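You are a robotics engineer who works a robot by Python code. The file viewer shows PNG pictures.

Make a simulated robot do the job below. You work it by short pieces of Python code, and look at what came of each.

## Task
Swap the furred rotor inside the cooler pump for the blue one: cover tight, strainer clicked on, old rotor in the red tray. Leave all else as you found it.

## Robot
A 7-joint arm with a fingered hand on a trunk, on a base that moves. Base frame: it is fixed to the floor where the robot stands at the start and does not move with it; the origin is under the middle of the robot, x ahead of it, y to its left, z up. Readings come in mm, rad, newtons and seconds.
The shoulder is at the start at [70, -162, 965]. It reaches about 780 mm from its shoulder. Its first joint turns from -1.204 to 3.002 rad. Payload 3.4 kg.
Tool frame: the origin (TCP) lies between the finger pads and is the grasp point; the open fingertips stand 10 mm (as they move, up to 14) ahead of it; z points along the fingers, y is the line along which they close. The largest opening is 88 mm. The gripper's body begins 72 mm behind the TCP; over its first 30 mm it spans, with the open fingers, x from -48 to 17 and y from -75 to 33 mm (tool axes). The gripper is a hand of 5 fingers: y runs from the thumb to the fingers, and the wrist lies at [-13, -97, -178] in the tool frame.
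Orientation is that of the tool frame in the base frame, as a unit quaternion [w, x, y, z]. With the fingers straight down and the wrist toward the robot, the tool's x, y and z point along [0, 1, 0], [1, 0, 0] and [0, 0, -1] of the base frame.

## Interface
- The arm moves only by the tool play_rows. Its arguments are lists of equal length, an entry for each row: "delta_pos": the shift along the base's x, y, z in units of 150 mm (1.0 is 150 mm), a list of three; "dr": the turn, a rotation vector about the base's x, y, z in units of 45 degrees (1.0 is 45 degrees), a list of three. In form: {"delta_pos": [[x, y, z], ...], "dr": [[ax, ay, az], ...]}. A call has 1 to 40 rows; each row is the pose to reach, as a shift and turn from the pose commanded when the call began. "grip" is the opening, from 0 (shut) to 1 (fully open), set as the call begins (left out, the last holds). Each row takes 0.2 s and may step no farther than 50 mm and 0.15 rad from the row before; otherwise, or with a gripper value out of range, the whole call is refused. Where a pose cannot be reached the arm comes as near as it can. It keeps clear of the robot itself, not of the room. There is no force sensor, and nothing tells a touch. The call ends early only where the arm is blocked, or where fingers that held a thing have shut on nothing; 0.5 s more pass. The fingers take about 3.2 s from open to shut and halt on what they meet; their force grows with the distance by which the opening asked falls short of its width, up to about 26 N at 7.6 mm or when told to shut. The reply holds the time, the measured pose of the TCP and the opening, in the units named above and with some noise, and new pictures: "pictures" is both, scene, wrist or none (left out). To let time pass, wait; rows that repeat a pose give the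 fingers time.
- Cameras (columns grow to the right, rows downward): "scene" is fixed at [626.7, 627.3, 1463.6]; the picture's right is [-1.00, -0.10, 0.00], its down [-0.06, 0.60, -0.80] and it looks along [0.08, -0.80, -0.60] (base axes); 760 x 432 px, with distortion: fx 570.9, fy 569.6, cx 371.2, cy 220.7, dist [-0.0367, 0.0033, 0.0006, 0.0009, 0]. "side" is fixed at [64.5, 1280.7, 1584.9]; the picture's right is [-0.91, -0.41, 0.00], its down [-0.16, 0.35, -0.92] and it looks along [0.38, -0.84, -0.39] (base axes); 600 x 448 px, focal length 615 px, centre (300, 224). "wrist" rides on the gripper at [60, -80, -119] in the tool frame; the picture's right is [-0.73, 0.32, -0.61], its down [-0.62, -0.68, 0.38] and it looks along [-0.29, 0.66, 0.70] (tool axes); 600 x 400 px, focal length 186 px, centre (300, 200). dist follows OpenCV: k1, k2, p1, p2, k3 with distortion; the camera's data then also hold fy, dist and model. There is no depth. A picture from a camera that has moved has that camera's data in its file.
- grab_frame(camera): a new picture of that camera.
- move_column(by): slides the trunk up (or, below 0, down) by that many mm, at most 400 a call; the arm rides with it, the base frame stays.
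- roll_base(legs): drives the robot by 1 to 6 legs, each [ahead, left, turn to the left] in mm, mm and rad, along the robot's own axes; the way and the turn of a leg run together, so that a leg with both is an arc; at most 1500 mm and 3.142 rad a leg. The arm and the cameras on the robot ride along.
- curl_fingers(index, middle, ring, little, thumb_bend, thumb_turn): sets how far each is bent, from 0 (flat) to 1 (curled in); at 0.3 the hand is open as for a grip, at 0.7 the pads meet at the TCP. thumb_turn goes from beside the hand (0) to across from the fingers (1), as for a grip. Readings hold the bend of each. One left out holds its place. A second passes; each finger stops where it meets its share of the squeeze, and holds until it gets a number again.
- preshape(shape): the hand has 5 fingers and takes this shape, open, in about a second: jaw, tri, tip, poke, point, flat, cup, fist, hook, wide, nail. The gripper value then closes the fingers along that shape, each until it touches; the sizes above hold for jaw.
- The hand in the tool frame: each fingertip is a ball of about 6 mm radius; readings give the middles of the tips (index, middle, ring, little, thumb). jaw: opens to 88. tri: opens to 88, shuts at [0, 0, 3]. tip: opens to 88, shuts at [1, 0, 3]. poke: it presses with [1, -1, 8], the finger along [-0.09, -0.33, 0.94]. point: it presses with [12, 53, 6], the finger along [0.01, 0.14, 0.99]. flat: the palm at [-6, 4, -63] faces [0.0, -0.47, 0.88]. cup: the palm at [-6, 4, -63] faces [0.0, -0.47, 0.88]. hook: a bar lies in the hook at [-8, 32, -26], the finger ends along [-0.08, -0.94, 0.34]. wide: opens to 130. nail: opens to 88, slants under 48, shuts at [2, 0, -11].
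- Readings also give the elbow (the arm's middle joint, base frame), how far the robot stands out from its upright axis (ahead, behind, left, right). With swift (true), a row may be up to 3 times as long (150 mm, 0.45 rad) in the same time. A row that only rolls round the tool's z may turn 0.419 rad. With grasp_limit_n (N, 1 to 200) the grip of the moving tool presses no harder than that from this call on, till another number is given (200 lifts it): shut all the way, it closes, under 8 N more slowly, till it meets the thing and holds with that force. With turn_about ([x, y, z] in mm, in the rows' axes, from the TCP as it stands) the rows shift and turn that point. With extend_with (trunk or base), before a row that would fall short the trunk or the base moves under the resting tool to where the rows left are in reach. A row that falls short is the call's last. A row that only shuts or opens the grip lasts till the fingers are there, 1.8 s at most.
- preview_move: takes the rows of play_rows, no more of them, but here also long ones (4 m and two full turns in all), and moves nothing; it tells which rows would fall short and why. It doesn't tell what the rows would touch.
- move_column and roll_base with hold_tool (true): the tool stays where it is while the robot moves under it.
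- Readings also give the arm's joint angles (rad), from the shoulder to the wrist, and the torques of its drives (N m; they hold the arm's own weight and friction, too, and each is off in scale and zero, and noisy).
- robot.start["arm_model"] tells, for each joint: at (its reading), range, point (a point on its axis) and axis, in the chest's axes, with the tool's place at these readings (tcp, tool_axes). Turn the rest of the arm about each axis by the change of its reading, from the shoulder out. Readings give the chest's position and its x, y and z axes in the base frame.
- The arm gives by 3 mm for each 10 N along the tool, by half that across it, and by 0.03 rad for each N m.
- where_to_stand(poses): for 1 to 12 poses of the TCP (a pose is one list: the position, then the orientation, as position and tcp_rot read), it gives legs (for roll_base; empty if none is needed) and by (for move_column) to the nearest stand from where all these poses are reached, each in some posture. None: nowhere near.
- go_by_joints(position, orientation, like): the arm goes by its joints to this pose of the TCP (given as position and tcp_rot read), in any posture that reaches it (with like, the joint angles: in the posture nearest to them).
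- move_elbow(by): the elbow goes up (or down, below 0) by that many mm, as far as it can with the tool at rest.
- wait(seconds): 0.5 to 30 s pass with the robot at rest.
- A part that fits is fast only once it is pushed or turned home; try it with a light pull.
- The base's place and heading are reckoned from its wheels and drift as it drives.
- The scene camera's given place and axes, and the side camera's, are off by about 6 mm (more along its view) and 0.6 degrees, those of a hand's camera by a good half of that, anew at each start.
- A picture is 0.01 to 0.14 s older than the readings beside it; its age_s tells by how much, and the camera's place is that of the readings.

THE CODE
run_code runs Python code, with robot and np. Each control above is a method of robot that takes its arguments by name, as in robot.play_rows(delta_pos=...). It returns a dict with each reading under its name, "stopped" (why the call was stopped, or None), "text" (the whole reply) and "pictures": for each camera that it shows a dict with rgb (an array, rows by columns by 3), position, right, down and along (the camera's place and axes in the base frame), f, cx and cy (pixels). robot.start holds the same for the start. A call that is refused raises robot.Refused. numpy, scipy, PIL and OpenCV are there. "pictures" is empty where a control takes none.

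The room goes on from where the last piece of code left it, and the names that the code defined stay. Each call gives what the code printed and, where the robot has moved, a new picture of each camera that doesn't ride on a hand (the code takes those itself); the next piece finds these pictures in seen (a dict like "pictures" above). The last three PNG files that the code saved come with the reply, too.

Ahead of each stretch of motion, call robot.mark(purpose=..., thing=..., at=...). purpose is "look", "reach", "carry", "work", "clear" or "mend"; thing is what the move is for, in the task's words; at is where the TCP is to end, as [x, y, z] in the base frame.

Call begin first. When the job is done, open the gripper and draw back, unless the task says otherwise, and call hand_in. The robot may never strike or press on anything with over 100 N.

Request:
begin()

```text
The code runs in /workdir/runs/start0.
time_s: 0.0
position: [399.7, -215.0, 1080.1]
tcp_rot: [-0.001, 0.707, 0.707, 0.001]
grip_width: 87.7
shape: jaw
bend: [0.3, 0.3, 0.3, 0.3, 0.3, 0.97]
fingertips: [[5.1, 48.5, 2.6], [-9.4, 49.3, 3.6], [-22.9, 49.5, -0.2], [-35.4, 47.2, -15.7], [-0.1, -50.1, 0.9]]
joint angles: [2.96, 0.92, -2.236, 1.899, 1.963, -1.41, 0.799]
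joint torques: [5.02, -6.66, 3.06, -3.05, -0.36, 0.37, 0.08]
elbow: [123.5, -393.3, 1164.4]
trunk travel left (down, up): [-452.0, 488.0]
robot x, y, heading: [-2.0, 0.3, -0.003]
stands out: [464.0, 261.0, 261.0, 472.0]
chest position: [-0.4, -2.4, 965.2]
chest axes: [[1.0, 0.0, -0.0001], [0.0, 1.0, 0.0019], [0.0001, -0.0019, 1.0]]
at 0 s; pictures: scene, side
```

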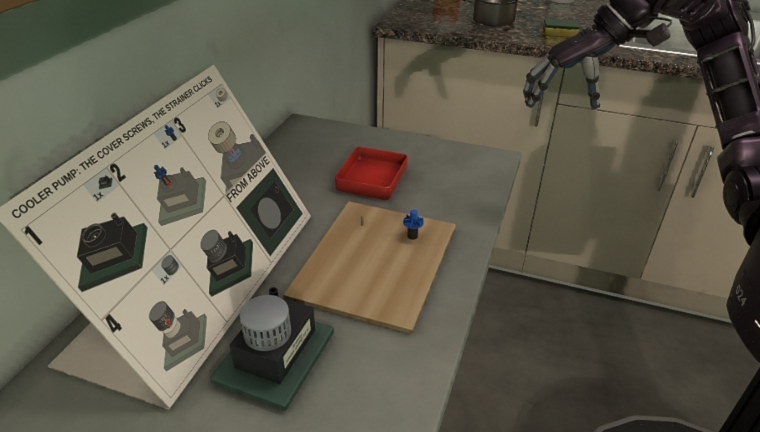

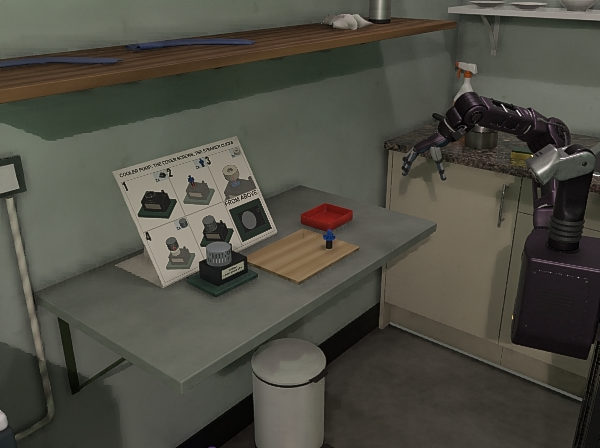

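```python
from PIL import Image
import cv2, json
print(robot.start.keys())
print(robot.start['arm_model'])
S=robot.start['pictures']
for k,v in S.items(): print(k,{a:b for a,b in v.items() if a!='rgb'})
def crop(rgb,box,s,name):
    im=Image.fromarray(rgb).crop(box); im=im.resize((im.width*s,im.height*s),Image.LANCZOS); im.save(name)
crop(S['scene']['rgb'],(0,50,330,420),4,'a.png')
crop(S['scene']['rgb'],(200,130,480,420),4,'b.png')
crop(S['side']['rgb'],(100,130,380,310),5,'c.png')
```

```text
dict_keys(['stopped', 'text', 'time_s', 'position', 'tcp_rot', 'grip_width', 'shape', 'bend', 'fingertips', 'joint angles', 'joint torques', 'elbow', 'trunk travel left (down, up)', 'robot x, y, heading', 'stands out', 'chest position', 'chest axes', 'pictures', 'arm_model'])
{'at': [2.95955, 0.92014, -2.23507, 1.89927, 1.9635, -1.40935, 0.79988], 'range': [[-1.15192, 2.96706], [-0.40143, 2.56563], [-2.56563, 2.56563], [0.03491, 2.51327], [-2.86234, 2.86234], [-1.41372, 1.41372], [-3.00197, 3.00197]], 'point': [[69.9, -93.3, 0.2], [69.9, -159.9, 0.3], [80.0, -233.5, 55.6], [124.3, -391.7, 199.2], [187.8, -349.6, 243.7], [302.4, -223.8, 294.1], [335.6, -223.9, 250.2]], 'axis': [[0.0, -1.0, 0.0019], [0.9835, -0.0003, -0.1809], [0.1095, -0.7946, 0.5971], [-0.6856, 0.3746, 0.6242], [0.6459, 0.7086, 0.2842], [0.5726, -0.6958, 0.4335], [0.6022, -0.0018, -0.7984]], 'slides': [False, False, False, False, False, False, False], 'tcp': [399.4, -211.6, 116.3], 'tool_axes': [[0.0, 1.0, -0.0023], [1.0, 0.0, 0.0004], [0.0004, -0.0023, -1.0]]}
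scene {'position': array([ 626.7,  627.3, 1463.6]), 'right': array([-0.9952, -0.0979,  0.    ]), 'down': array([-0.0589,  0.5981, -0.7992]), 'along': array([ 0.0783, -0.7954, -0.601 ]), 'f': 570.9, 'cx': 371.2, 'cy': 220.7, 'fy': 569.6, 'dist': array([-0.0367,  0.0033,  0.0006,  0.0009,  0.    ]), 'model': 'radial', 'age_s': 0.104}
wrist {'position': array([ 320.5, -156.5, 1200. ]), 'right': array([ 0.3217, -0.7259,  0.6079]), 'down': array([-0.6812, -0.6234, -0.3839]), 'along': array([ 0.6576, -0.2906, -0.695 ]), 'f': 185.5, 'cx': 300.0, 'cy': 200.0, 'age_s': 0.085}
side {'position': array([  64.5, 1280.7, 1584.9]), 'right': array([-0.9098, -0.415 ,  0.    ]), 'down': array([-0.1598,  0.3503, -0.9229]), 'along': array([ 0.383 , -0.8397, -0.385 ]), 'f': 615.4, 'cx': 300.0, 'cy': 224.0, 'age_s': 0.097}
at 0 s; pictures: a.png, b.png, c.png
```

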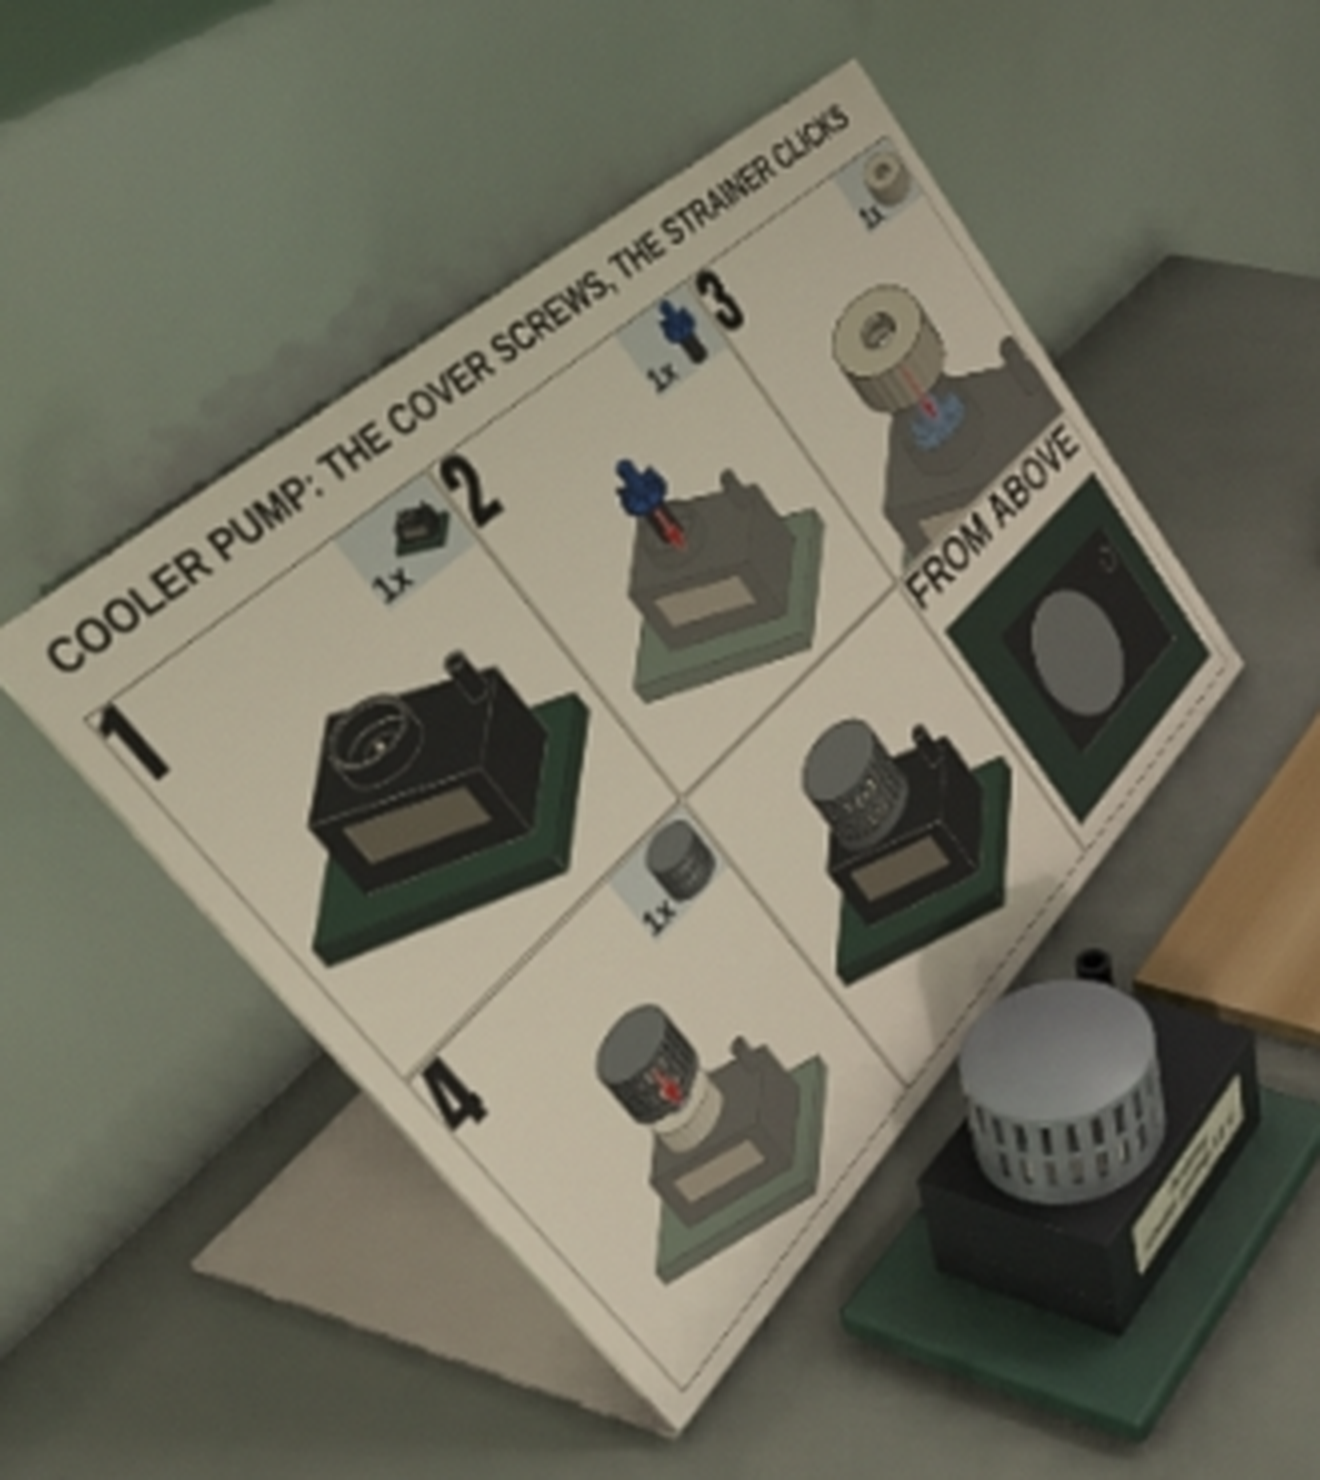

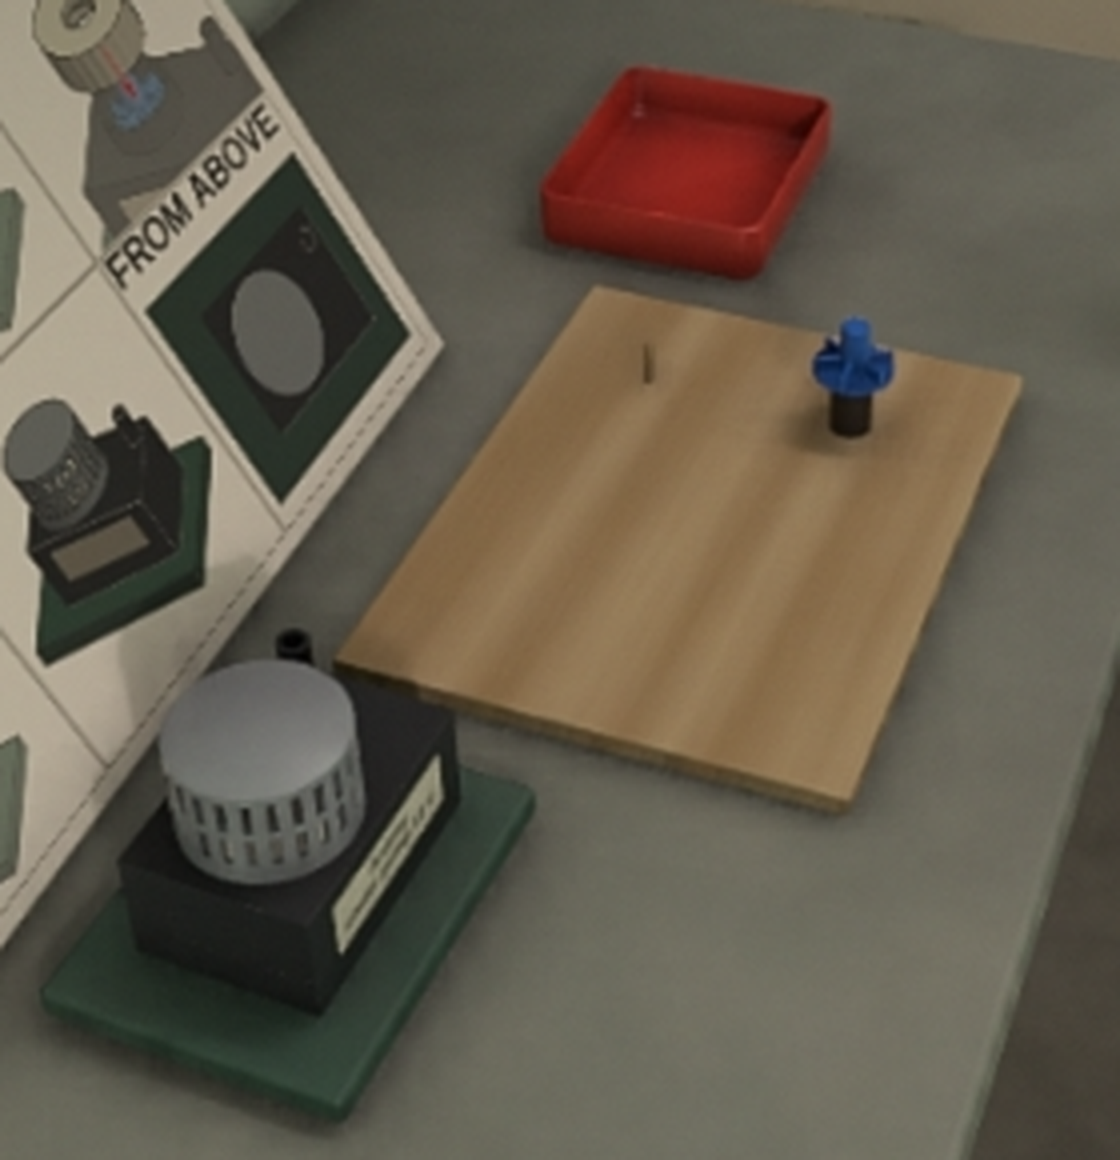

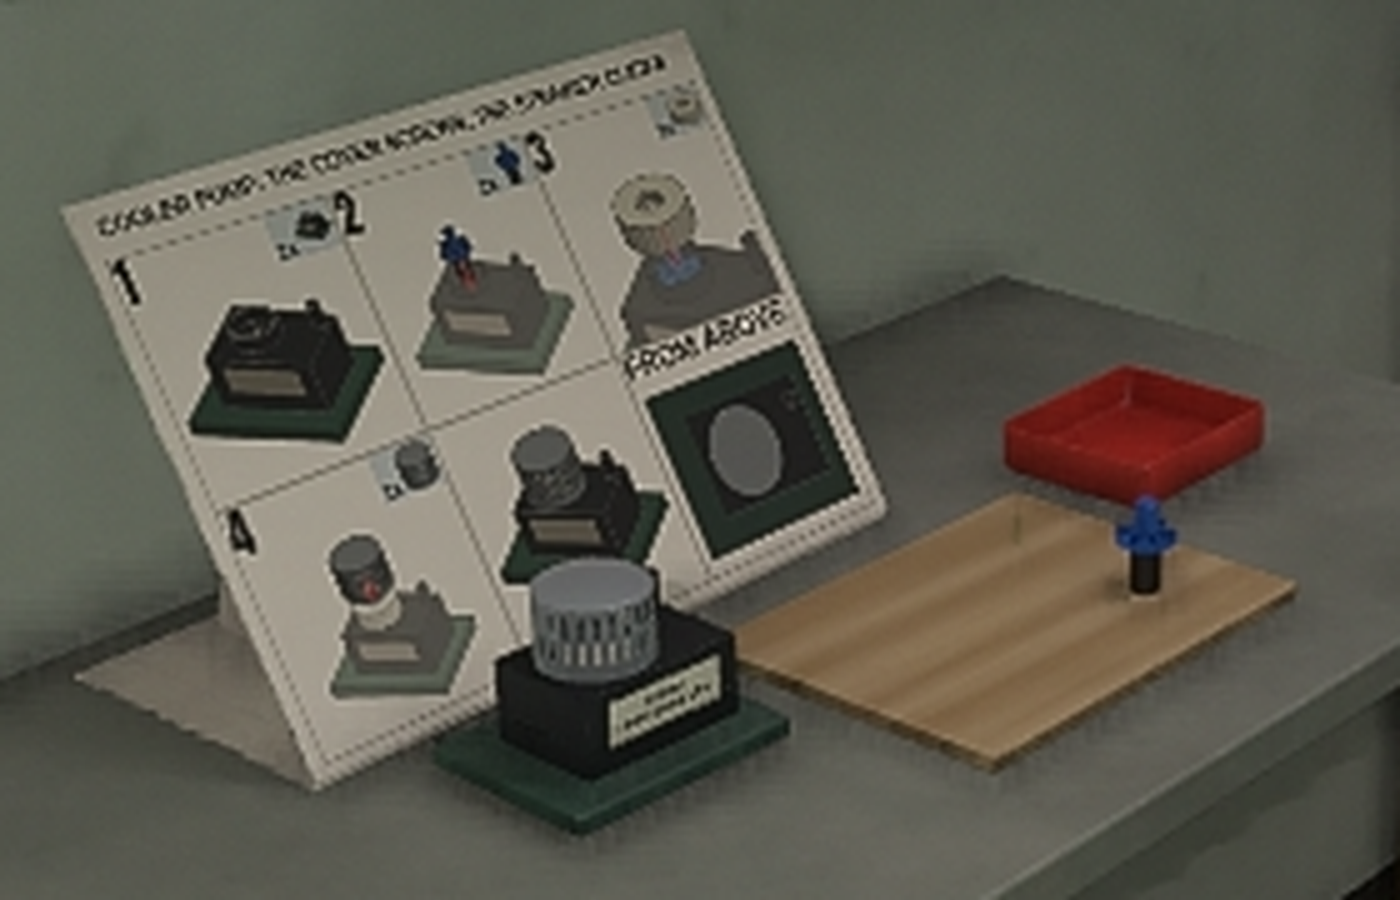

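```python
def avg(cam,n=8):
    fr=[]
    for i in range(n):
        r=robot.grab_frame(camera=cam)
        p=r['pictures'][cam] if 'pictures' in r else r
        fr.append(p['rgb'].astype(np.float32))
    p=dict(p); p['rgb']=np.clip(np.mean(fr,0)+.5,0,255).astype(np.uint8)
    return p
A={c:avg(c) for c in ['scene','side','wrist']}
crop(A['wrist']['rgb'],(0,0,600,400),2,'a.png')
crop(A['scene']['rgb'],(200,275,345,415),8,'b.png')
crop(A['side']['rgb'],(180,230,270,305),12,'c.png')
print({a:b for a,b in A['wrist'].items() if a!='rgb'})
```

```text
{'position': array([ 320.5, -156.5, 1200. ]), 'right': array([ 0.3217, -0.7259,  0.6079]), 'down': array([-0.6812, -0.6234, -0.3839]), 'along': array([ 0.6576, -0.2906, -0.695 ]), 'f': 185.5, 'cx': 300.0, 'cy': 200.0, 'age_s': 0.085}
at 0 s; pictures: a.png, b.png, c.png
```

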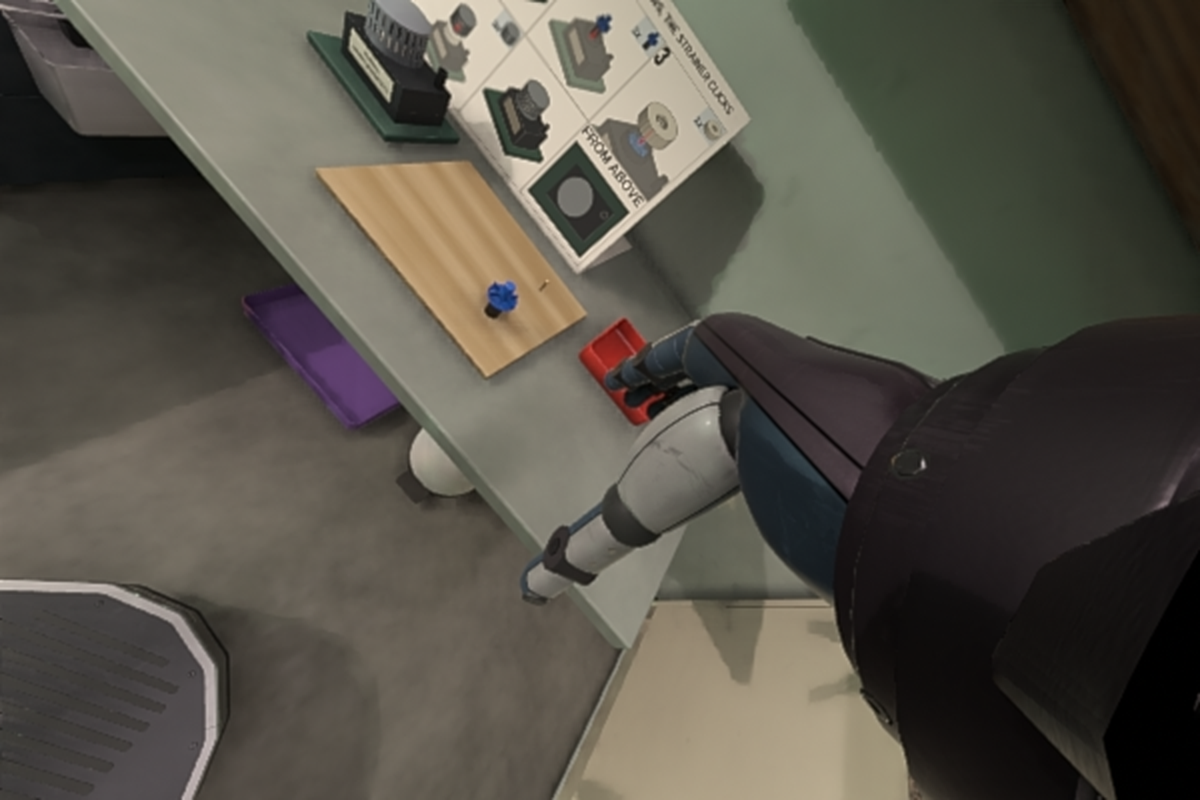

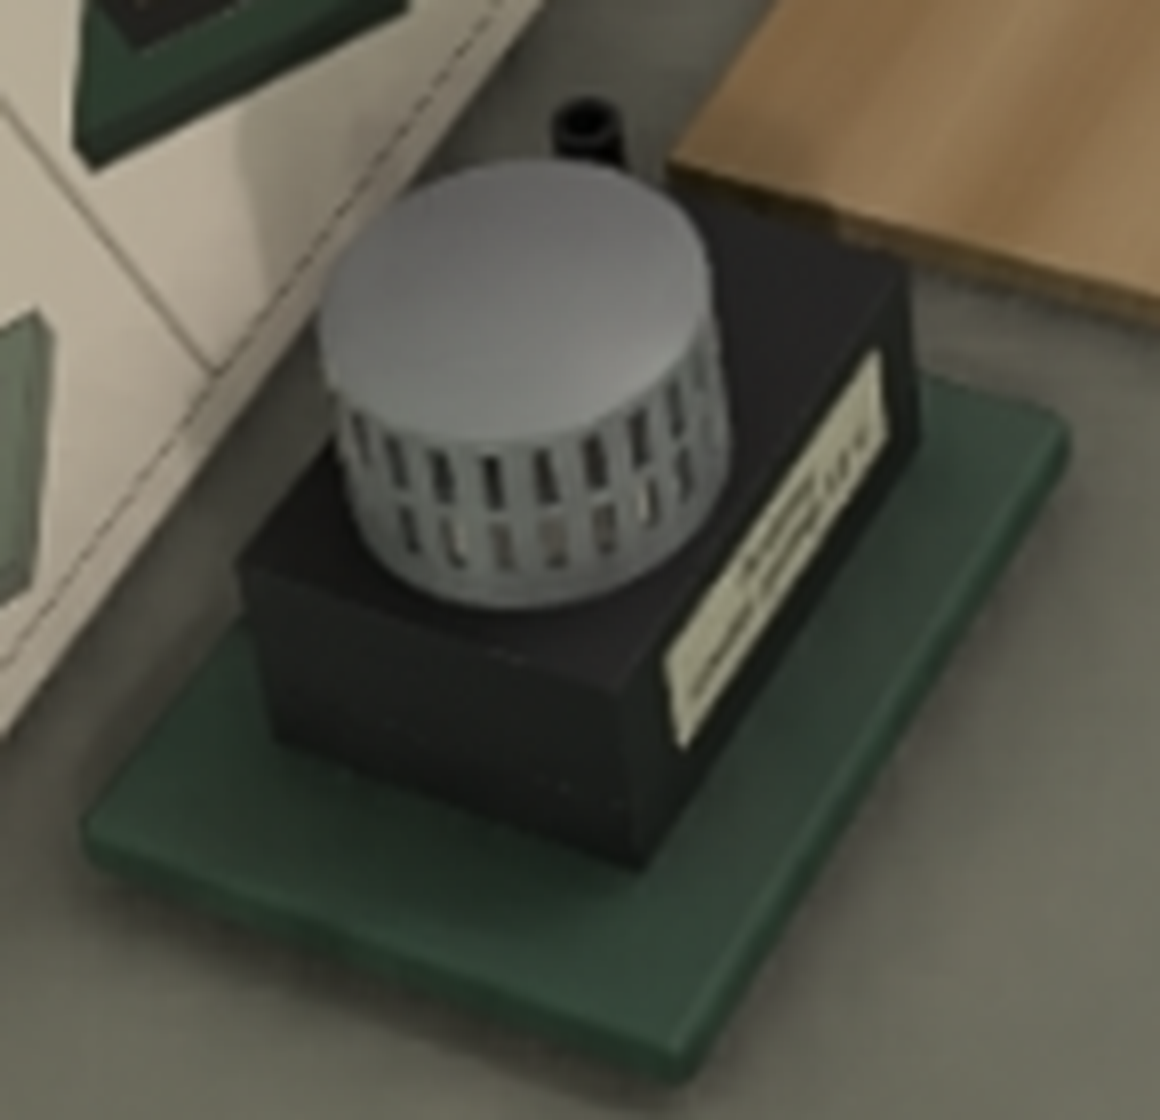

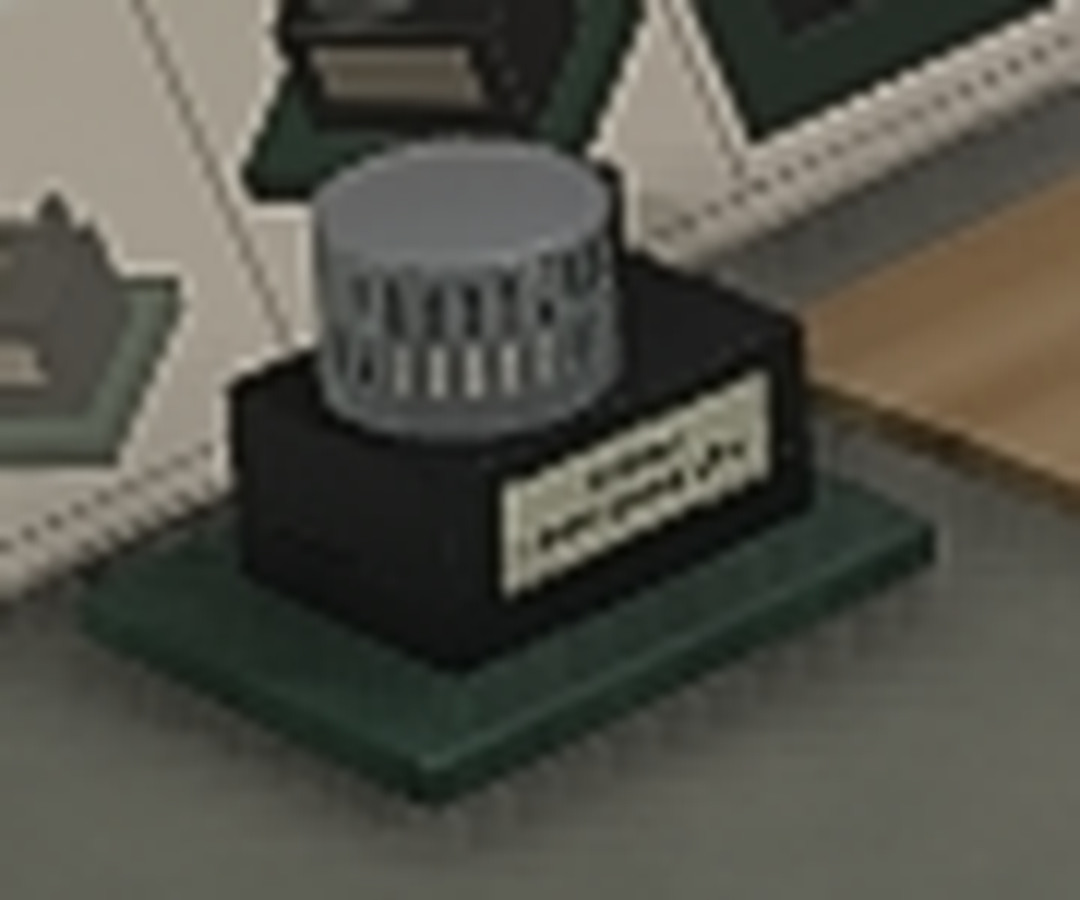

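```python
from scipy.spatial.transform import Rotation as Rot
from scipy.optimize import least_squares
def ray(c,uv):
    fx=c['f'];fy=c.get('fy',fx)
    if 'dist' in c:
        K=np.array([[fx,0,c['cx']],[0,fy,c['cy']],[0,0,1.]])
        x,y=cv2.undistortPoints(np.array([[uv]],float),K,np.array(c['dist']))[0,0]
    else: x=(uv[0]-c['cx'])/fx;y=(uv[1]-c['cy'])/fy
    d=c['along']+x*c['right']+y*c['down'];return np.array(c['position'],float),d/np.linalg.norm(d)
def proj(c,P):
    P=np.atleast_2d(P)-c['position'];z=P@c['along'];x=P@c['right']/z;y=P@c['down']/z
    if 'dist' in c:
        k1,k2,p1,p2,k3=c['dist'];r=x*x+y*y;q=1+k1*r+k2*r*r+k3*r**3
        x,y=x*q+2*p1*x*y+p2*(r+2*x*x),y*q+p1*(r+2*y*y)+2*p2*x*y
    return np.stack([c['cx']+c['f']*x,c['cy']+c.get('fy',c['f'])*y],1)
def tri(obs):
    M=np.zeros((3,3));b=np.zeros(3);R=[ray(c,uv) for c,uv in obs]
    for o,d in R:
        N=np.eye(3)-np.outer(d,d);M+=N;b+=N@o
    P=np.linalg.solve(M,b)
    return P.round(1),[round(float(np.linalg.norm(np.cross(P-o,d))),1) for o,d in R]
def onz(c,uv,z):
    o,d=ray(c,uv);return o+d*(z-o[2])/d[2]
sc4=lambda x,y:(200+x/4,130+y/4)
sc8=lambda x,y:(200+x/8,275+y/8)
sa4=lambda x,y:(x/4,50+y/4)
sd5=lambda x,y:(100+x/5,130+y/5)
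sd12=lambda x,y:(180+x/12,230+y/12)
w2=lambda x,y:(x/2,y/2)
pts={
'b_far_r':(sc4(596,286),sd5(1012,492),w2(586,315)),
'b_near_r':(sc4(1022,376),sd5(1297,582),w2(486,376)),
'b_near_l':(sc4(850,802),sd5(993,762),w2(317,169)),
'b_far_l':(sc4(334,660),None,w2(470,161)),
'rotor_top':(sc4(855,325),sd5(1147,499),w2(510,288)),
'rotor_bot':(sc4(850,425),sd5(1144,590),w2(492,312)),
'pin_bot':(sc4(648,382),sd5(1017,543),w2(541,289)),
'pin_top':(sc4(647,343),sd5(1017,511),w2(548,281)),
'str_top':(sc8(515,300),sd12(463,203),None),
'sheet_tr':(sa4(856,59),sd5(683,30),w2(750,119)),
'sheet_br':(sa4(1244,660),sd5(887,510),w2(578,272)),
'sheet_bl':(sa4(678,1432),sd5(318,788),None),
'base_near_l':(sc8(682,1052),sd12(428,765),w2(308,31)),
'base_near_r':(sc8(1070,415),sd12(935,522),w2(385,136)),
'base_far_l':(sc8(80,822),sd12(75,600),None),
'outlet':(sc8(587,120),sd12(600,172),w2(443,72)),
'body_near_l':(sc8(620,685),sd12(455,480),None),
'body_near_r':(sc8(905,260),sd12(800,320),None),
'body_far_l':(sc8(237,565),sd12(228,388),None),
'tray1':(sc4(540,190),sd5(1003,425),w2(580,355)),
'tray2':(sc4(630,66),sd5(1125,366),None),
'tray3':(sc4(832,97),sd5(1267,400),None),
'tray4':(sc4(763,232),sd5(1150,467),None),
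'tab_c':((521,152),(437,224),w2(626,643)),
}
pts['tray1']=(sc4(540,190),sd5(1003,425),w2(625,317))
pts['tray4']=(sc4(763,232),sd5(1150,467),w2(579,355))
for k,v in pts.items():
    print(k,tri([(A[c],u) for c,u in zip(['scene','side','wrist'],v) if u is not None]), tri([(A[c],u) for c,u in zip(['scene','side','wrist'],v) if u is not None and c!='side']) if v[2] else '')
```

```text
b_far_r (array([ 745.6, -220.6,  872.4]), [8.3, 10.7, 5.1]) (array([ 750.8, -221.4,  862.6]), [0.7, 0.7])
b_near_r (array([ 552.9, -167.8,  875.3]), [9.3, 9.8, 3.4]) (array([ 557.5, -167.8,  865.2]), [1.4, 1.4])
b_near_l (array([620.6,  78.2, 871. ]), [7.7, 7.5, 1.4]) (array([623.8,  81.2, 864.6]), [1.4, 1.4])
b_far_l (array([817.9,  29.2, 864.4]), [1.4, 1.4]) (array([817.9,  29.2, 864.4]), [1.4, 1.4])
rotor_top (array([ 625.5, -129.4,  924.8]), [9.1, 10.9, 5.3]) (array([ 630.3, -128.3,  915.4]), [1.8, 1.8])
rotor_bot (array([ 626.4, -128.1,  874.1]), [8.5, 9.0, 2.3]) (array([ 631.1, -127.2,  865.8]), [0.1, 0.1])
pin_bot (array([ 713.4, -151.1,  874.9]), [10.2, 10.8, 2.4]) (array([ 719.7, -150.5,  865.4]), [1.0, 1.0])
pin_top (array([ 713.4, -151.9,  893.9]), [9.5, 10.8, 3.6]) (array([ 719.5, -151.2,  884.6]), [0.1, 0.1])
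str_top (array([794.7, 160.8, 971. ]), [7.7, 7.7]) 
sheet_tr (array([ 953.2, -212.4, 1127.7]), [8.3, 12.1, 4.8]) (array([ 959.6, -211.2, 1121.9]), [0.4, 0.4])
sheet_br (array([ 806.7, -175.1,  870.3]), [8.6, 9.6, 3.0]) (array([ 813.2, -174.8,  862.4]), [0.0, 0.0])
sheet_bl (array([899.2, 245.9, 883. ]), [6.6, 6.6]) 
base_near_l (array([769.2, 218.3, 874.6]), [8.4, 8.8, 3.1]) (array([773. , 222. , 867.3]), [1.6, 1.6])
base_near_r (array([727.8,  86.9, 874.9]), [7.6, 8.7, 3.7]) (array([731.7,  89.7, 867.7]), [0.6, 0.6])
base_far_l (array([863., 203., 890.]), [6.1, 6.1]) 
outlet (array([805.5,  87.8, 939.7]), [8.3, 9.7, 3.7]) (array([810.6,  91. , 932.8]), [0.1, 0.1])
body_near_l (array([773.6, 201.3, 933.6]), [7.1, 7.1]) 
body_near_r (array([748.4, 108.9, 931.5]), [7.2, 7.2]) 
body_far_l (array([835.6, 185.8, 934.3]), [7.1, 7.1]) 
tray1 (array([ 775.7, -266.7,  893.4]), [9.8, 11.5, 3.8]) (array([ 783.2, -267.8,  884. ]), [0.1, 0.1])
tray2 (array([ 750.3, -396.6,  891. ]), [11.0, 11.0]) 
tray3 (array([ 646.1, -371.2,  893.6]), [11.1, 11.1]) 
tray4 (array([ 667.1, -241.4,  889.8]), [10.0, 14.2, 13.2]) (array([ 672.5, -243.5,  876.1]), [7.3, 7.3])
tab_c (array([ 407.6, -441.6,  864.5]), [9.1, 12.2, 5.2]) (array([ 412.4, -445.2,  855.6]), [3.3, 3.3])
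at 0 s; pictures: none, as the robot has not moved
```

```python
for n,u in [('purple1',(245,297)),('purple2',(350,427)),('whiteball',(440,465)),('pedal',(410,487)),('grey1',(85,135)),('grey2',(165,137))]:
    print(n,[onz(A['wrist'],w2(*u),z).round() for z in (0,50,300,500)])
for n,u in [('basefront',(222,680)),('base',(180,605)),('base',(110,582))]:
    print(n,[onz(A['wrist'],w2(*u),z).round() for z in (200,300,400)])
for n,u in [('bintop',(288,360)),('binL',(251,362)),('binR',(326,362)),('purple',(205,447))]:
    print(n,[onz(A['side'],u,z).round() for z in (0,300,400,500,600,700)])
print('tab',[onz(A['side'],u,868).round() for u in [(182,383),(33,292),(300,185),(437,224)]])
print('shelf',[[onz(A['side'],u,z).round() for z in (1350,1400,1450)] for u in [(458,21),(0,90)]])
print('shelf w',[[onz(A['wrist'],w2(*u),z).round() for z in (1350,1400,1450)] for u in [(1062,0),(1200,245)]])
g=lambda im:(255*(im/255.)**0.6).astype(np.uint8)
crop(g(A['side']['rgb']),(0,0,600,448),2,'a.png')
crop(g(A['scene']['rgb']),(0,0,760,432),2,'b.png')
crop(g(A['wrist']['rgb']),(0,0,300,400),3,'c.png')
```

```text
purple1 [array([873., 435.,   0.]), array([850., 411.,  50.]), array([735., 287., 300.]), array([643., 189., 500.])]
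purple2 [array([735.,   6.,   0.]), array([718.,  -1.,  50.]), array([631., -35., 300.]), array([562., -62., 500.])]
whiteball [array([ 788., -258.,    0.]), array([ 769., -254.,   50.]), array([ 671., -233.,  300.]), array([ 593., -216.,  500.])]
pedal [array([ 685., -228.,    0.]), array([ 670., -225.,   50.]), array([ 594., -210.,  300.]), array([ 533., -198.,  500.])]
grey1 [array([982., 946.,   0.]), array([955., 900.,  50.]), array([817., 671., 300.]), array([707., 487., 500.])]
grey2 [array([1127.,  903.,    0.]), array([1093.,  859.,   50.]), array([925., 638., 300.]), array([791., 461., 500.])]
basefront [array([ 206., -170.,  200.]), array([ 217., -169.,  300.]), array([ 229., -167.,  400.])]
base [array([268., -39., 200.]), array([274., -51., 300.]), array([279., -63., 400.])]
base [array([260.,  58., 200.]), array([266.,  37., 300.]), array([272.,  15., 400.])]
bintop [array([1048., -749.,    0.]), array([ 862., -365.,  300.]), array([ 800., -237.,  400.]), array([ 738., -109.,  500.]), array([676.,  19., 600.]), array([614., 148., 700.])]
binL [array([1188., -669.,    0.]), array([ 975., -300.,  300.]), array([ 904., -177.,  400.]), array([834., -54., 500.]), array([763.,  69., 600.]), array([692., 192., 700.])]
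binR [array([ 891., -804.,    0.]), array([ 735., -410.,  300.]), array([ 682., -278.,  400.]), array([ 630., -146.,  500.]), array([578., -15., 600.]), array([526., 117., 700.])]
purple [array([1090., -148.,    0.]), array([896., 122., 300.]), array([831., 212., 400.]), array([767., 302., 500.]), array([702., 393., 600.]), array([637., 483., 700.])]
tab [array([658., 511., 868.]), array([1183.,  367.,  868.]), array([ 928., -612.,  868.]), array([ 401., -455.,  868.])]
shelf [[array([  654., -1815.,  1350.]), array([  528., -1156.,  1400.]), array([ 403., -497., 1450.])], [array([1164.,  370., 1350.]), array([ 930.,  564., 1400.]), array([ 696.,  758., 1450.])]]
shelf w [[array([ 886., -321., 1350.]), array([1074., -376., 1400.]), array([1262., -431., 1450.])], [array([ 810., -559., 1350.]), array([ 973., -693., 1400.]), array([1136., -828., 1450.])]]
at 0 s; pictures: a.png, b.png, c.png
```

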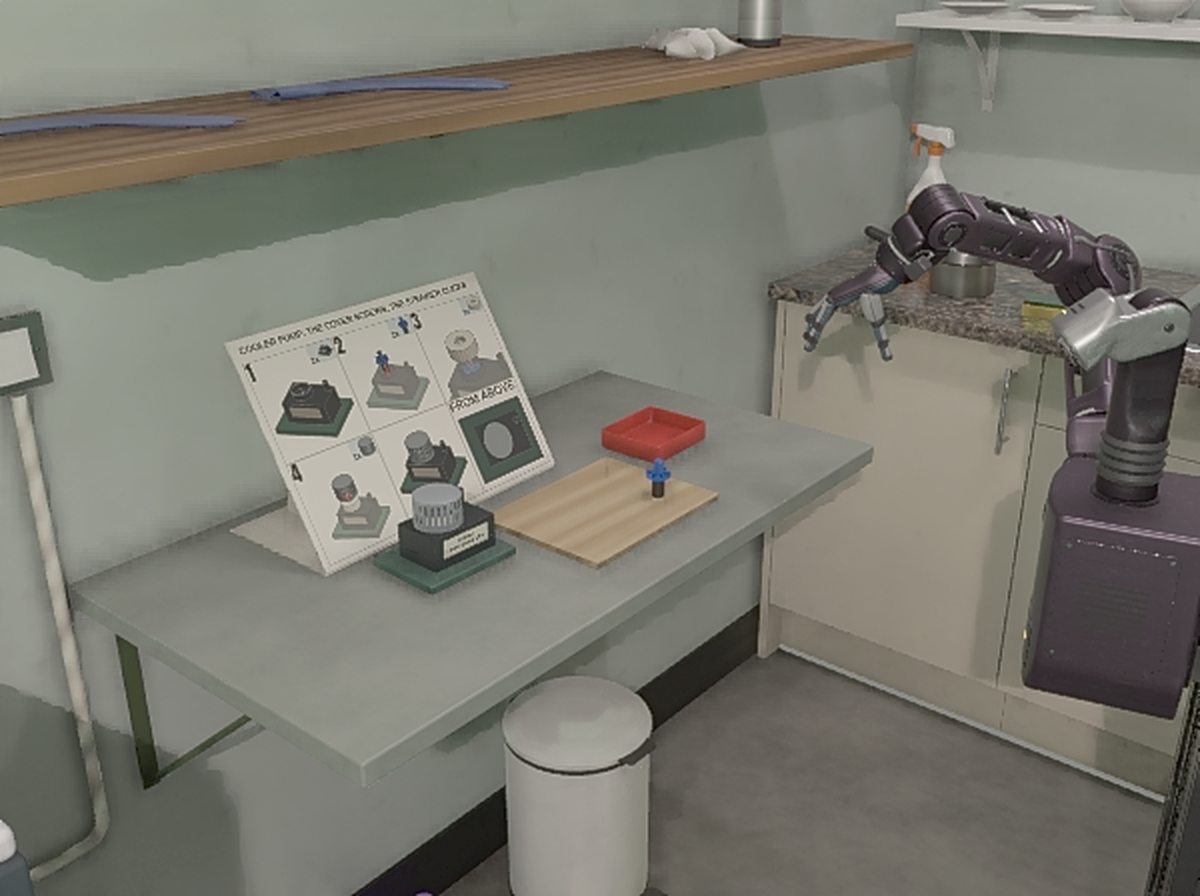

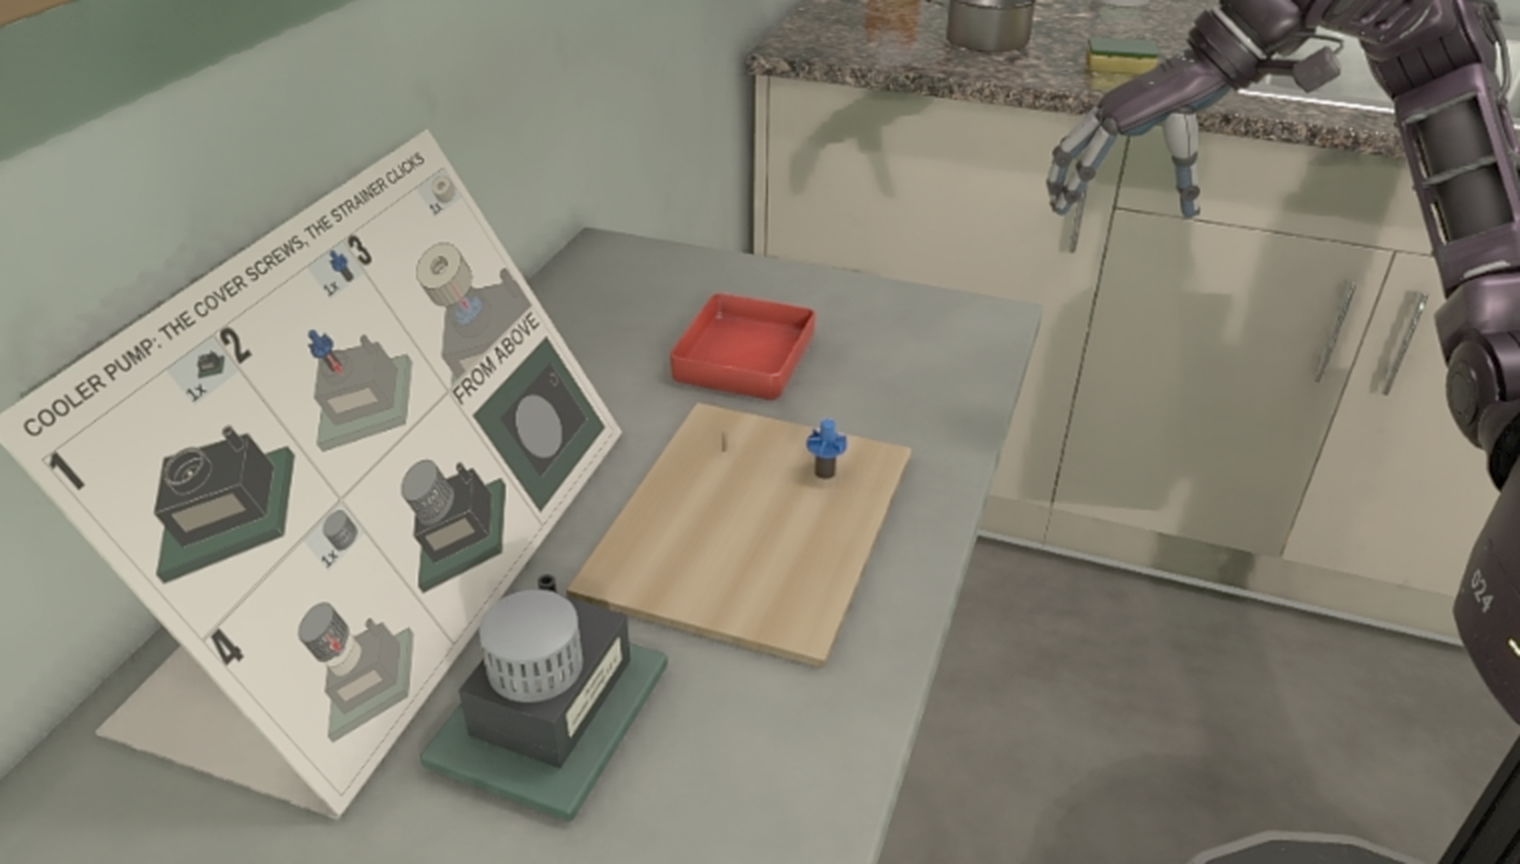

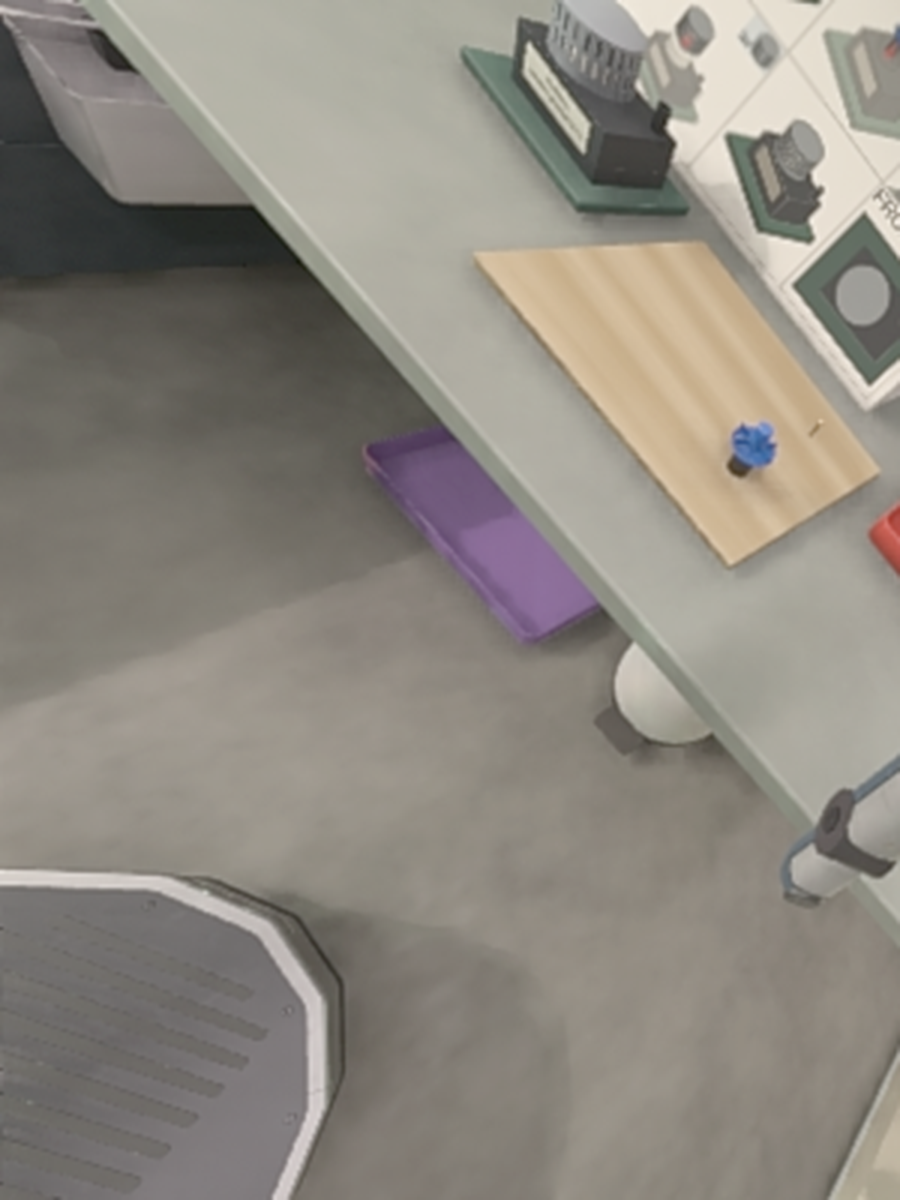

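```python
AM=robot.start['arm_model']
q0=np.array(AM['at']);QR=np.array(AM['range']);PT=np.array(AM['point']);AX=np.array(AM['axis']);AX/=np.linalg.norm(AX,axis=1)[:,None]
T0=np.array(AM['tcp']);R0=np.array(AM['tool_axes']).T
def rod(a,t):
    K=np.array([[0,-a[2],a[1]],[a[2],0,-a[0]],[-a[1],a[0],0]]);return np.eye(3)+np.sin(t)*K+(1-np.cos(t))*K@K
def fk(q,full=False):
    R=np.eye(3);t=np.zeros(3);ps=[];axs=[]
    for i in range(7):
        ps.append(R@PT[i]+t);axs.append(R@AX[i])
        Ri=rod(AX[i],q[i]-q0[i]);t=t+R@(PT[i]-Ri@PT[i]);R=R@Ri
    if full: return R@T0+t,R@R0,np.array(ps),np.array(axs)
    return R@T0+t,R@R0
RD=np.array([[0,1,0],[1,0,0],[0,0,-1.]])
Rz=lambda d:rod([0,0,1],np.radians(d))
def ik(p,R,q,it=60):
    q=q.copy()
    for k in range(it):
        P,Rc,ps,axs=fk(q,True)
        e=np.r_[(p-P)/200,Rot.from_matrix(R@Rc.T).as_rotvec()]
        if np.linalg.norm(e)<1e-3: return q,True
        J=np.r_[np.cross(axs,P-ps).T/200,axs.T]
        w=np.ones(7)
        for _ in range(2):
            Jw=J*w;dq=w*(Jw.T@np.linalg.solve(Jw@Jw.T+2e-3*np.eye(6),e))
            bad=((q+dq>QR[:,1]-.03)&(dq>0)&(q>QR[:,1]-.035))|((q+dq<QR[:,0]+.03)&(dq<0)&(q<QR[:,0]+.035))
            if not bad.any():break
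            w[bad]=0
        dq*=min(1,.3/np.abs(dq).max());q=np.clip(q+dq,QR[:,0]+.03,QR[:,1]-.03)
    return q,False
def follow(st,q,p0,y0,p1,y1,n=10):
    x,y,h,z=st
    for s in np.linspace(0,1,n+1)[1:]:
        p=Rz(-h)@(np.array(p0)*(1-s)+np.array(p1)*s-[x,y,z]);q,ok=ik(p,Rz(y0*(1-s)+y1*s-h)@RD,q)
    return q,ok
nv=np.array([.967,-.257]);tv=np.array([.257,.967])
PUMP=np.array([800,165,935.])
import time;t0=time.time()
for h in (-15,10):
 for t in (250,330,410):
  for z in (1200,1300,1360):
    xy=nv*340+tv*t;st=(*xy,h,z)
    ps=Rz(h)@T0+[*xy,z]
    q,ok=follow(st,q0,ps,h,PUMP,0)
    rng=[]
    for sg in(-1,1):
        qq=q;yy=0
        while abs(yy)<300:
            q2,o=follow(st,qq,PUMP,yy,PUMP,yy+sg*10,1)
            if not o or np.abs(q2-qq).max()>.6:break
            qq=q2;yy+=sg*10
        rng.append(yy)
    qr,o1=follow(st,q,PUMP,0,[630,-128,910],0);qt,o2=follow(st,q,PUMP,0,[715,-320,920],-40)
    print(h,t,z,xy.round(),ok,q.round(2),rng,o1,o2)
print(time.time()-t0)
```

```text
-15 250 1200 [393. 154.] True [ 1.99 -0.15 -2.26  2.07  0.89 -1.03  2.28] [-50, 170] False True
-15 250 1300 [393. 154.] True [ 1.66 -0.18 -2.38  1.9   0.65 -1.1   2.31] [-40, 170] True True
-15 250 1360 [393. 154.] True [ 1.47 -0.19 -2.44  1.74  0.53 -1.09  2.29] [-40, 160] True True
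-15 330 1200 [414. 232.] True [ 1.94  0.14 -2.31  2.28  0.7  -1.11  2.22] [-90, 60] True True
-15 330 1300 [414. 232.] True [ 1.62  0.11 -2.4   2.1   0.45 -1.17  2.25] [-60, 300] True True
-15 330 1360 [414. 232.] True [ 1.45  0.09 -2.45  1.93  0.33 -1.14  2.25] [-70, 250] True True
-15 410 1200 [434. 309.] True [ 1.93  0.45 -2.4   2.42  0.54 -1.1   2.09] [-60, 50] True True
-15 410 1300 [434. 309.] True [ 1.61  0.41 -2.45  2.22  0.27 -1.14  2.14] [-50, 60] True True
-15 410 1360 [434. 309.] True [ 1.43  0.39 -2.46  2.05  0.15 -1.11  2.15] [-60, 300] True True
10 250 1200 [393. 154.] True [ 1.97  0.31 -2.41  2.37  0.78 -1.26  2.46] [-50, 70] False True
10 250 1300 [393. 154.] True [ 1.64  0.28 -2.47  2.18  0.52 -1.31  2.51] [-40, 80] True True
10 250 1360 [393. 154.] True [ 1.46  0.26 -2.49  2.01  0.41 -1.28  2.51] [-40, 300] True True
10 330 1200 [414. 232.] False [ 2.    0.57 -2.53  2.48  0.65 -1.23  2.33] [0, 0] True True
10 330 1300 [414. 232.] True [ 1.6   0.58 -2.53  2.35  0.29 -1.37  2.41] [0, 70] True True
10 330 1360 [414. 232.] True [ 1.41  0.55 -2.52  2.17  0.18 -1.33  2.43] [0, 300] True True
10 410 1200 [434. 309.] False [ 2.01  1.13 -2.54  2.48  0.62 -1.11  1.79] [0, 0] True True
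10 410 1300 [434. 309.] True [ 1.53  1.   -2.53  2.43  0.06 -1.3   2.15] [0, 60] True True
10 410 1360 [434. 309.] True [ 1.33  0.91 -2.5   2.24 -0.06 -1.26  2.26] [-10, 70] True False
2.646782398223877
at 0 s; pictures: none, as the robot has not moved
```

```python
def ikm(p,R,q,it=25):
    q=q.copy()
    for k in range(it):
        P,Rc,ps,axs=fk(q,True)
        e=np.r_[(p-P)/200,Rot.from_matrix(R@Rc.T).as_rotvec()]
        J=np.r_[np.cross(axs,P-ps).T/200,axs.T]
        Jp=J.T@np.linalg.inv(J@J.T+1e-4*np.eye(6))
        g=np.exp(-(q-QR[:,0])/.15)-np.exp(-(QR[:,1]-q)/.15)
        dn=(np.eye(7)-Jp@J)@g*.3 if k<it-3 else np.zeros(7)
        dn*=min(1,.05/(np.abs(dn).max()+1e-9))
        dq=Jp@e+dn;dq*=min(1,.3/(np.abs(dq).max()+1e-9));q=q+dq
    return q,(min((q-QR[:,0]).min(),(QR[:,1]-q).min()) if np.linalg.norm(e)<.01 else -9)
qs=np.array([1.62,0.11,-2.2,2.1,0.45,-1.17,2.25])
for h in (-30,-15,0):
 for t in (290,340,390):
  for z in (1310,1360):
    xy=nv*340+tv*t;C=np.array([*xy,z])
    q=qs;ms=[]
    for yy in range(-30,271,15):
        q,m=ikm(Rz(-h)@(PUMP-C),Rz(yy-h)@RD,q);ms.append(m)
    m1=ikm(Rz(-h)@(np.array([630,-128,905])-C),Rz(-15-h)@RD,qs,60)
    m2=ikm(Rz(-h)@(np.array([715,-320,905])-C),Rz(-40-h)@RD,qs,60)
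    print(h,t,z,np.round(ms[::2],2),round(m1[1],2),round(m2[1],2),m2[0][3].round(2))
```

```text
-30 290 1310 [ 0.04  0.23  0.45  0.43  0.43  0.25 -0.01 -0.31 -0.33 -0.28 -0.43] 0.28 0.59 1.58
-30 290 1360 [ 0.05  0.25  0.45  0.42  0.39  0.2  -0.16 -9.   -9.   -0.64 -0.7 ] 0.44 0.58 1.42
-30 340 1310 [ 0.1   0.27  0.46  0.31  0.2   0.36  0.08 -0.11 -0.15 -0.14 -0.1 ] 0.36 0.58 1.43
-30 340 1360 [ 0.08  0.29  0.48  0.28  0.22  0.32  0.04 -0.19 -0.2  -0.15 -0.09] 0.52 0.55 1.26
-30 390 1310 [ 0.12  0.31  0.45  0.18  0.22  0.38  0.12 -0.02 -0.05 -0.02  0.01] 0.46 0.56 1.23
-30 390 1360 [ 0.1   0.34  0.46  0.14  0.26  0.36  0.1  -0.06 -0.08 -0.03  0.01] 0.57 0.44 1.04
-15 290 1310 [ 0.1   0.19  0.44  0.39  0.02  0.44  0.22  0.02 -0.06 -0.04 -0.  ] 0.2 0.6 1.71
-15 290 1360 [ 0.07  0.19  0.47  0.38  0.04  0.47  0.2  -0.02 -0.1  -0.06 -0.01] 0.37 0.6 1.55
-15 340 1310 [0.08 0.18 0.44 0.37 0.02 0.45 0.25 0.09 0.02 0.04 0.07] 0.29 0.59 1.55
-15 340 1360 [0.06 0.2  0.47 0.35 0.06 0.47 0.24 0.07 0.01 0.02 0.05] 0.45 0.57 1.39
-15 390 1310 [0.05 0.19 0.4  0.34 0.08 0.49 0.25 0.12 0.07 0.09 0.1 ] -0.71 0.56 1.35
-15 390 1360 [0.03 0.23 0.48 0.3  0.12 0.49 0.25 0.12 0.07 0.07 0.08] 0.57 0.44 1.18
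0 290 1310 [ 0.05  0.09  0.37  0.44 -0.05  0.38  0.33  0.16  0.08  0.07  0.09] 0.17 0.56 1.76
0 290 1360 [0.03 0.1  0.47 0.43 0.   0.4  0.34 0.16 0.07 0.06 0.08] 0.35 0.59 1.6
0 340 1310 [-0.01  0.07  0.3   0.43  0.48  0.54  0.31  0.18  0.11  0.09  0.01] -0.97 -0.94 1.59
0 340 1360 [-0.02  0.1   0.45  0.42 -0.01  0.44  0.35  0.2   0.12  0.1   0.09] 0.45 0.02 1.43
0 390 1310 [-0.05  0.09  0.26  0.41  0.54  0.5   0.3   0.19  0.12  0.1   0.05] -1.11 -0.9 1.38
0 390 1360 [-0.05  0.15  0.41  0.39 -0.01  0.49  0.34  0.21  0.14  0.11  0.08] -0.71 0.07 1.21
at 0 s; pictures: none, as the robot has not moved
```

```python
def circ(c,r,n=72):
    a=np.linspace(0,2*np.pi,n);return np.array(c,float)+np.stack([r*np.cos(a),r*np.sin(a),0*a],1)
def show(c,box,s,name,curves=(),gam=1,pts=()):
    rgb=(255*(c['rgb']/255.)**gam).astype(np.uint8)
    im=Image.fromarray(rgb).crop(box); im=np.array(im.resize((im.width*s,im.height*s),Image.BICUBIC))
    for cu in curves:
        for u in (proj(c,cu)-box[:2])*s:
            if np.abs(u).max()<5000: cv2.circle(im,(int(u[0]),int(u[1])),1,(0,255,0),-1)
    for p in pts:
        u=(proj(c,p)[0]-box[:2])*s;cv2.drawMarker(im,(int(u[0]),int(u[1])),(255,0,255),cv2.MARKER_CROSS,12,1)
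    Image.fromarray(im).save(name)
show(A['wrist'],(0,0,600,400),2,'a.png',[circ([429,269,0],280,200),circ([429,269,250],280,50)],.6)
def pose(r):
    w,x,y,z=r['tcp_rot'];return np.array(r['position'],float),Rot.from_quat([x,y,z,w]).as_matrix()
def tips(r):
    p,R=pose(r);return p+np.array(r['fingertips'])@R.T
show(A['scene'],(500,30,640,130),8,'b.png',pts=tips(robot.start),gam=.7)
show(A['wrist'],(240,150,380,320),6,'c.png',pts=tips(robot.start),gam=.7)
```

```text
at 0 s; pictures: a.png, b.png, c.png
```

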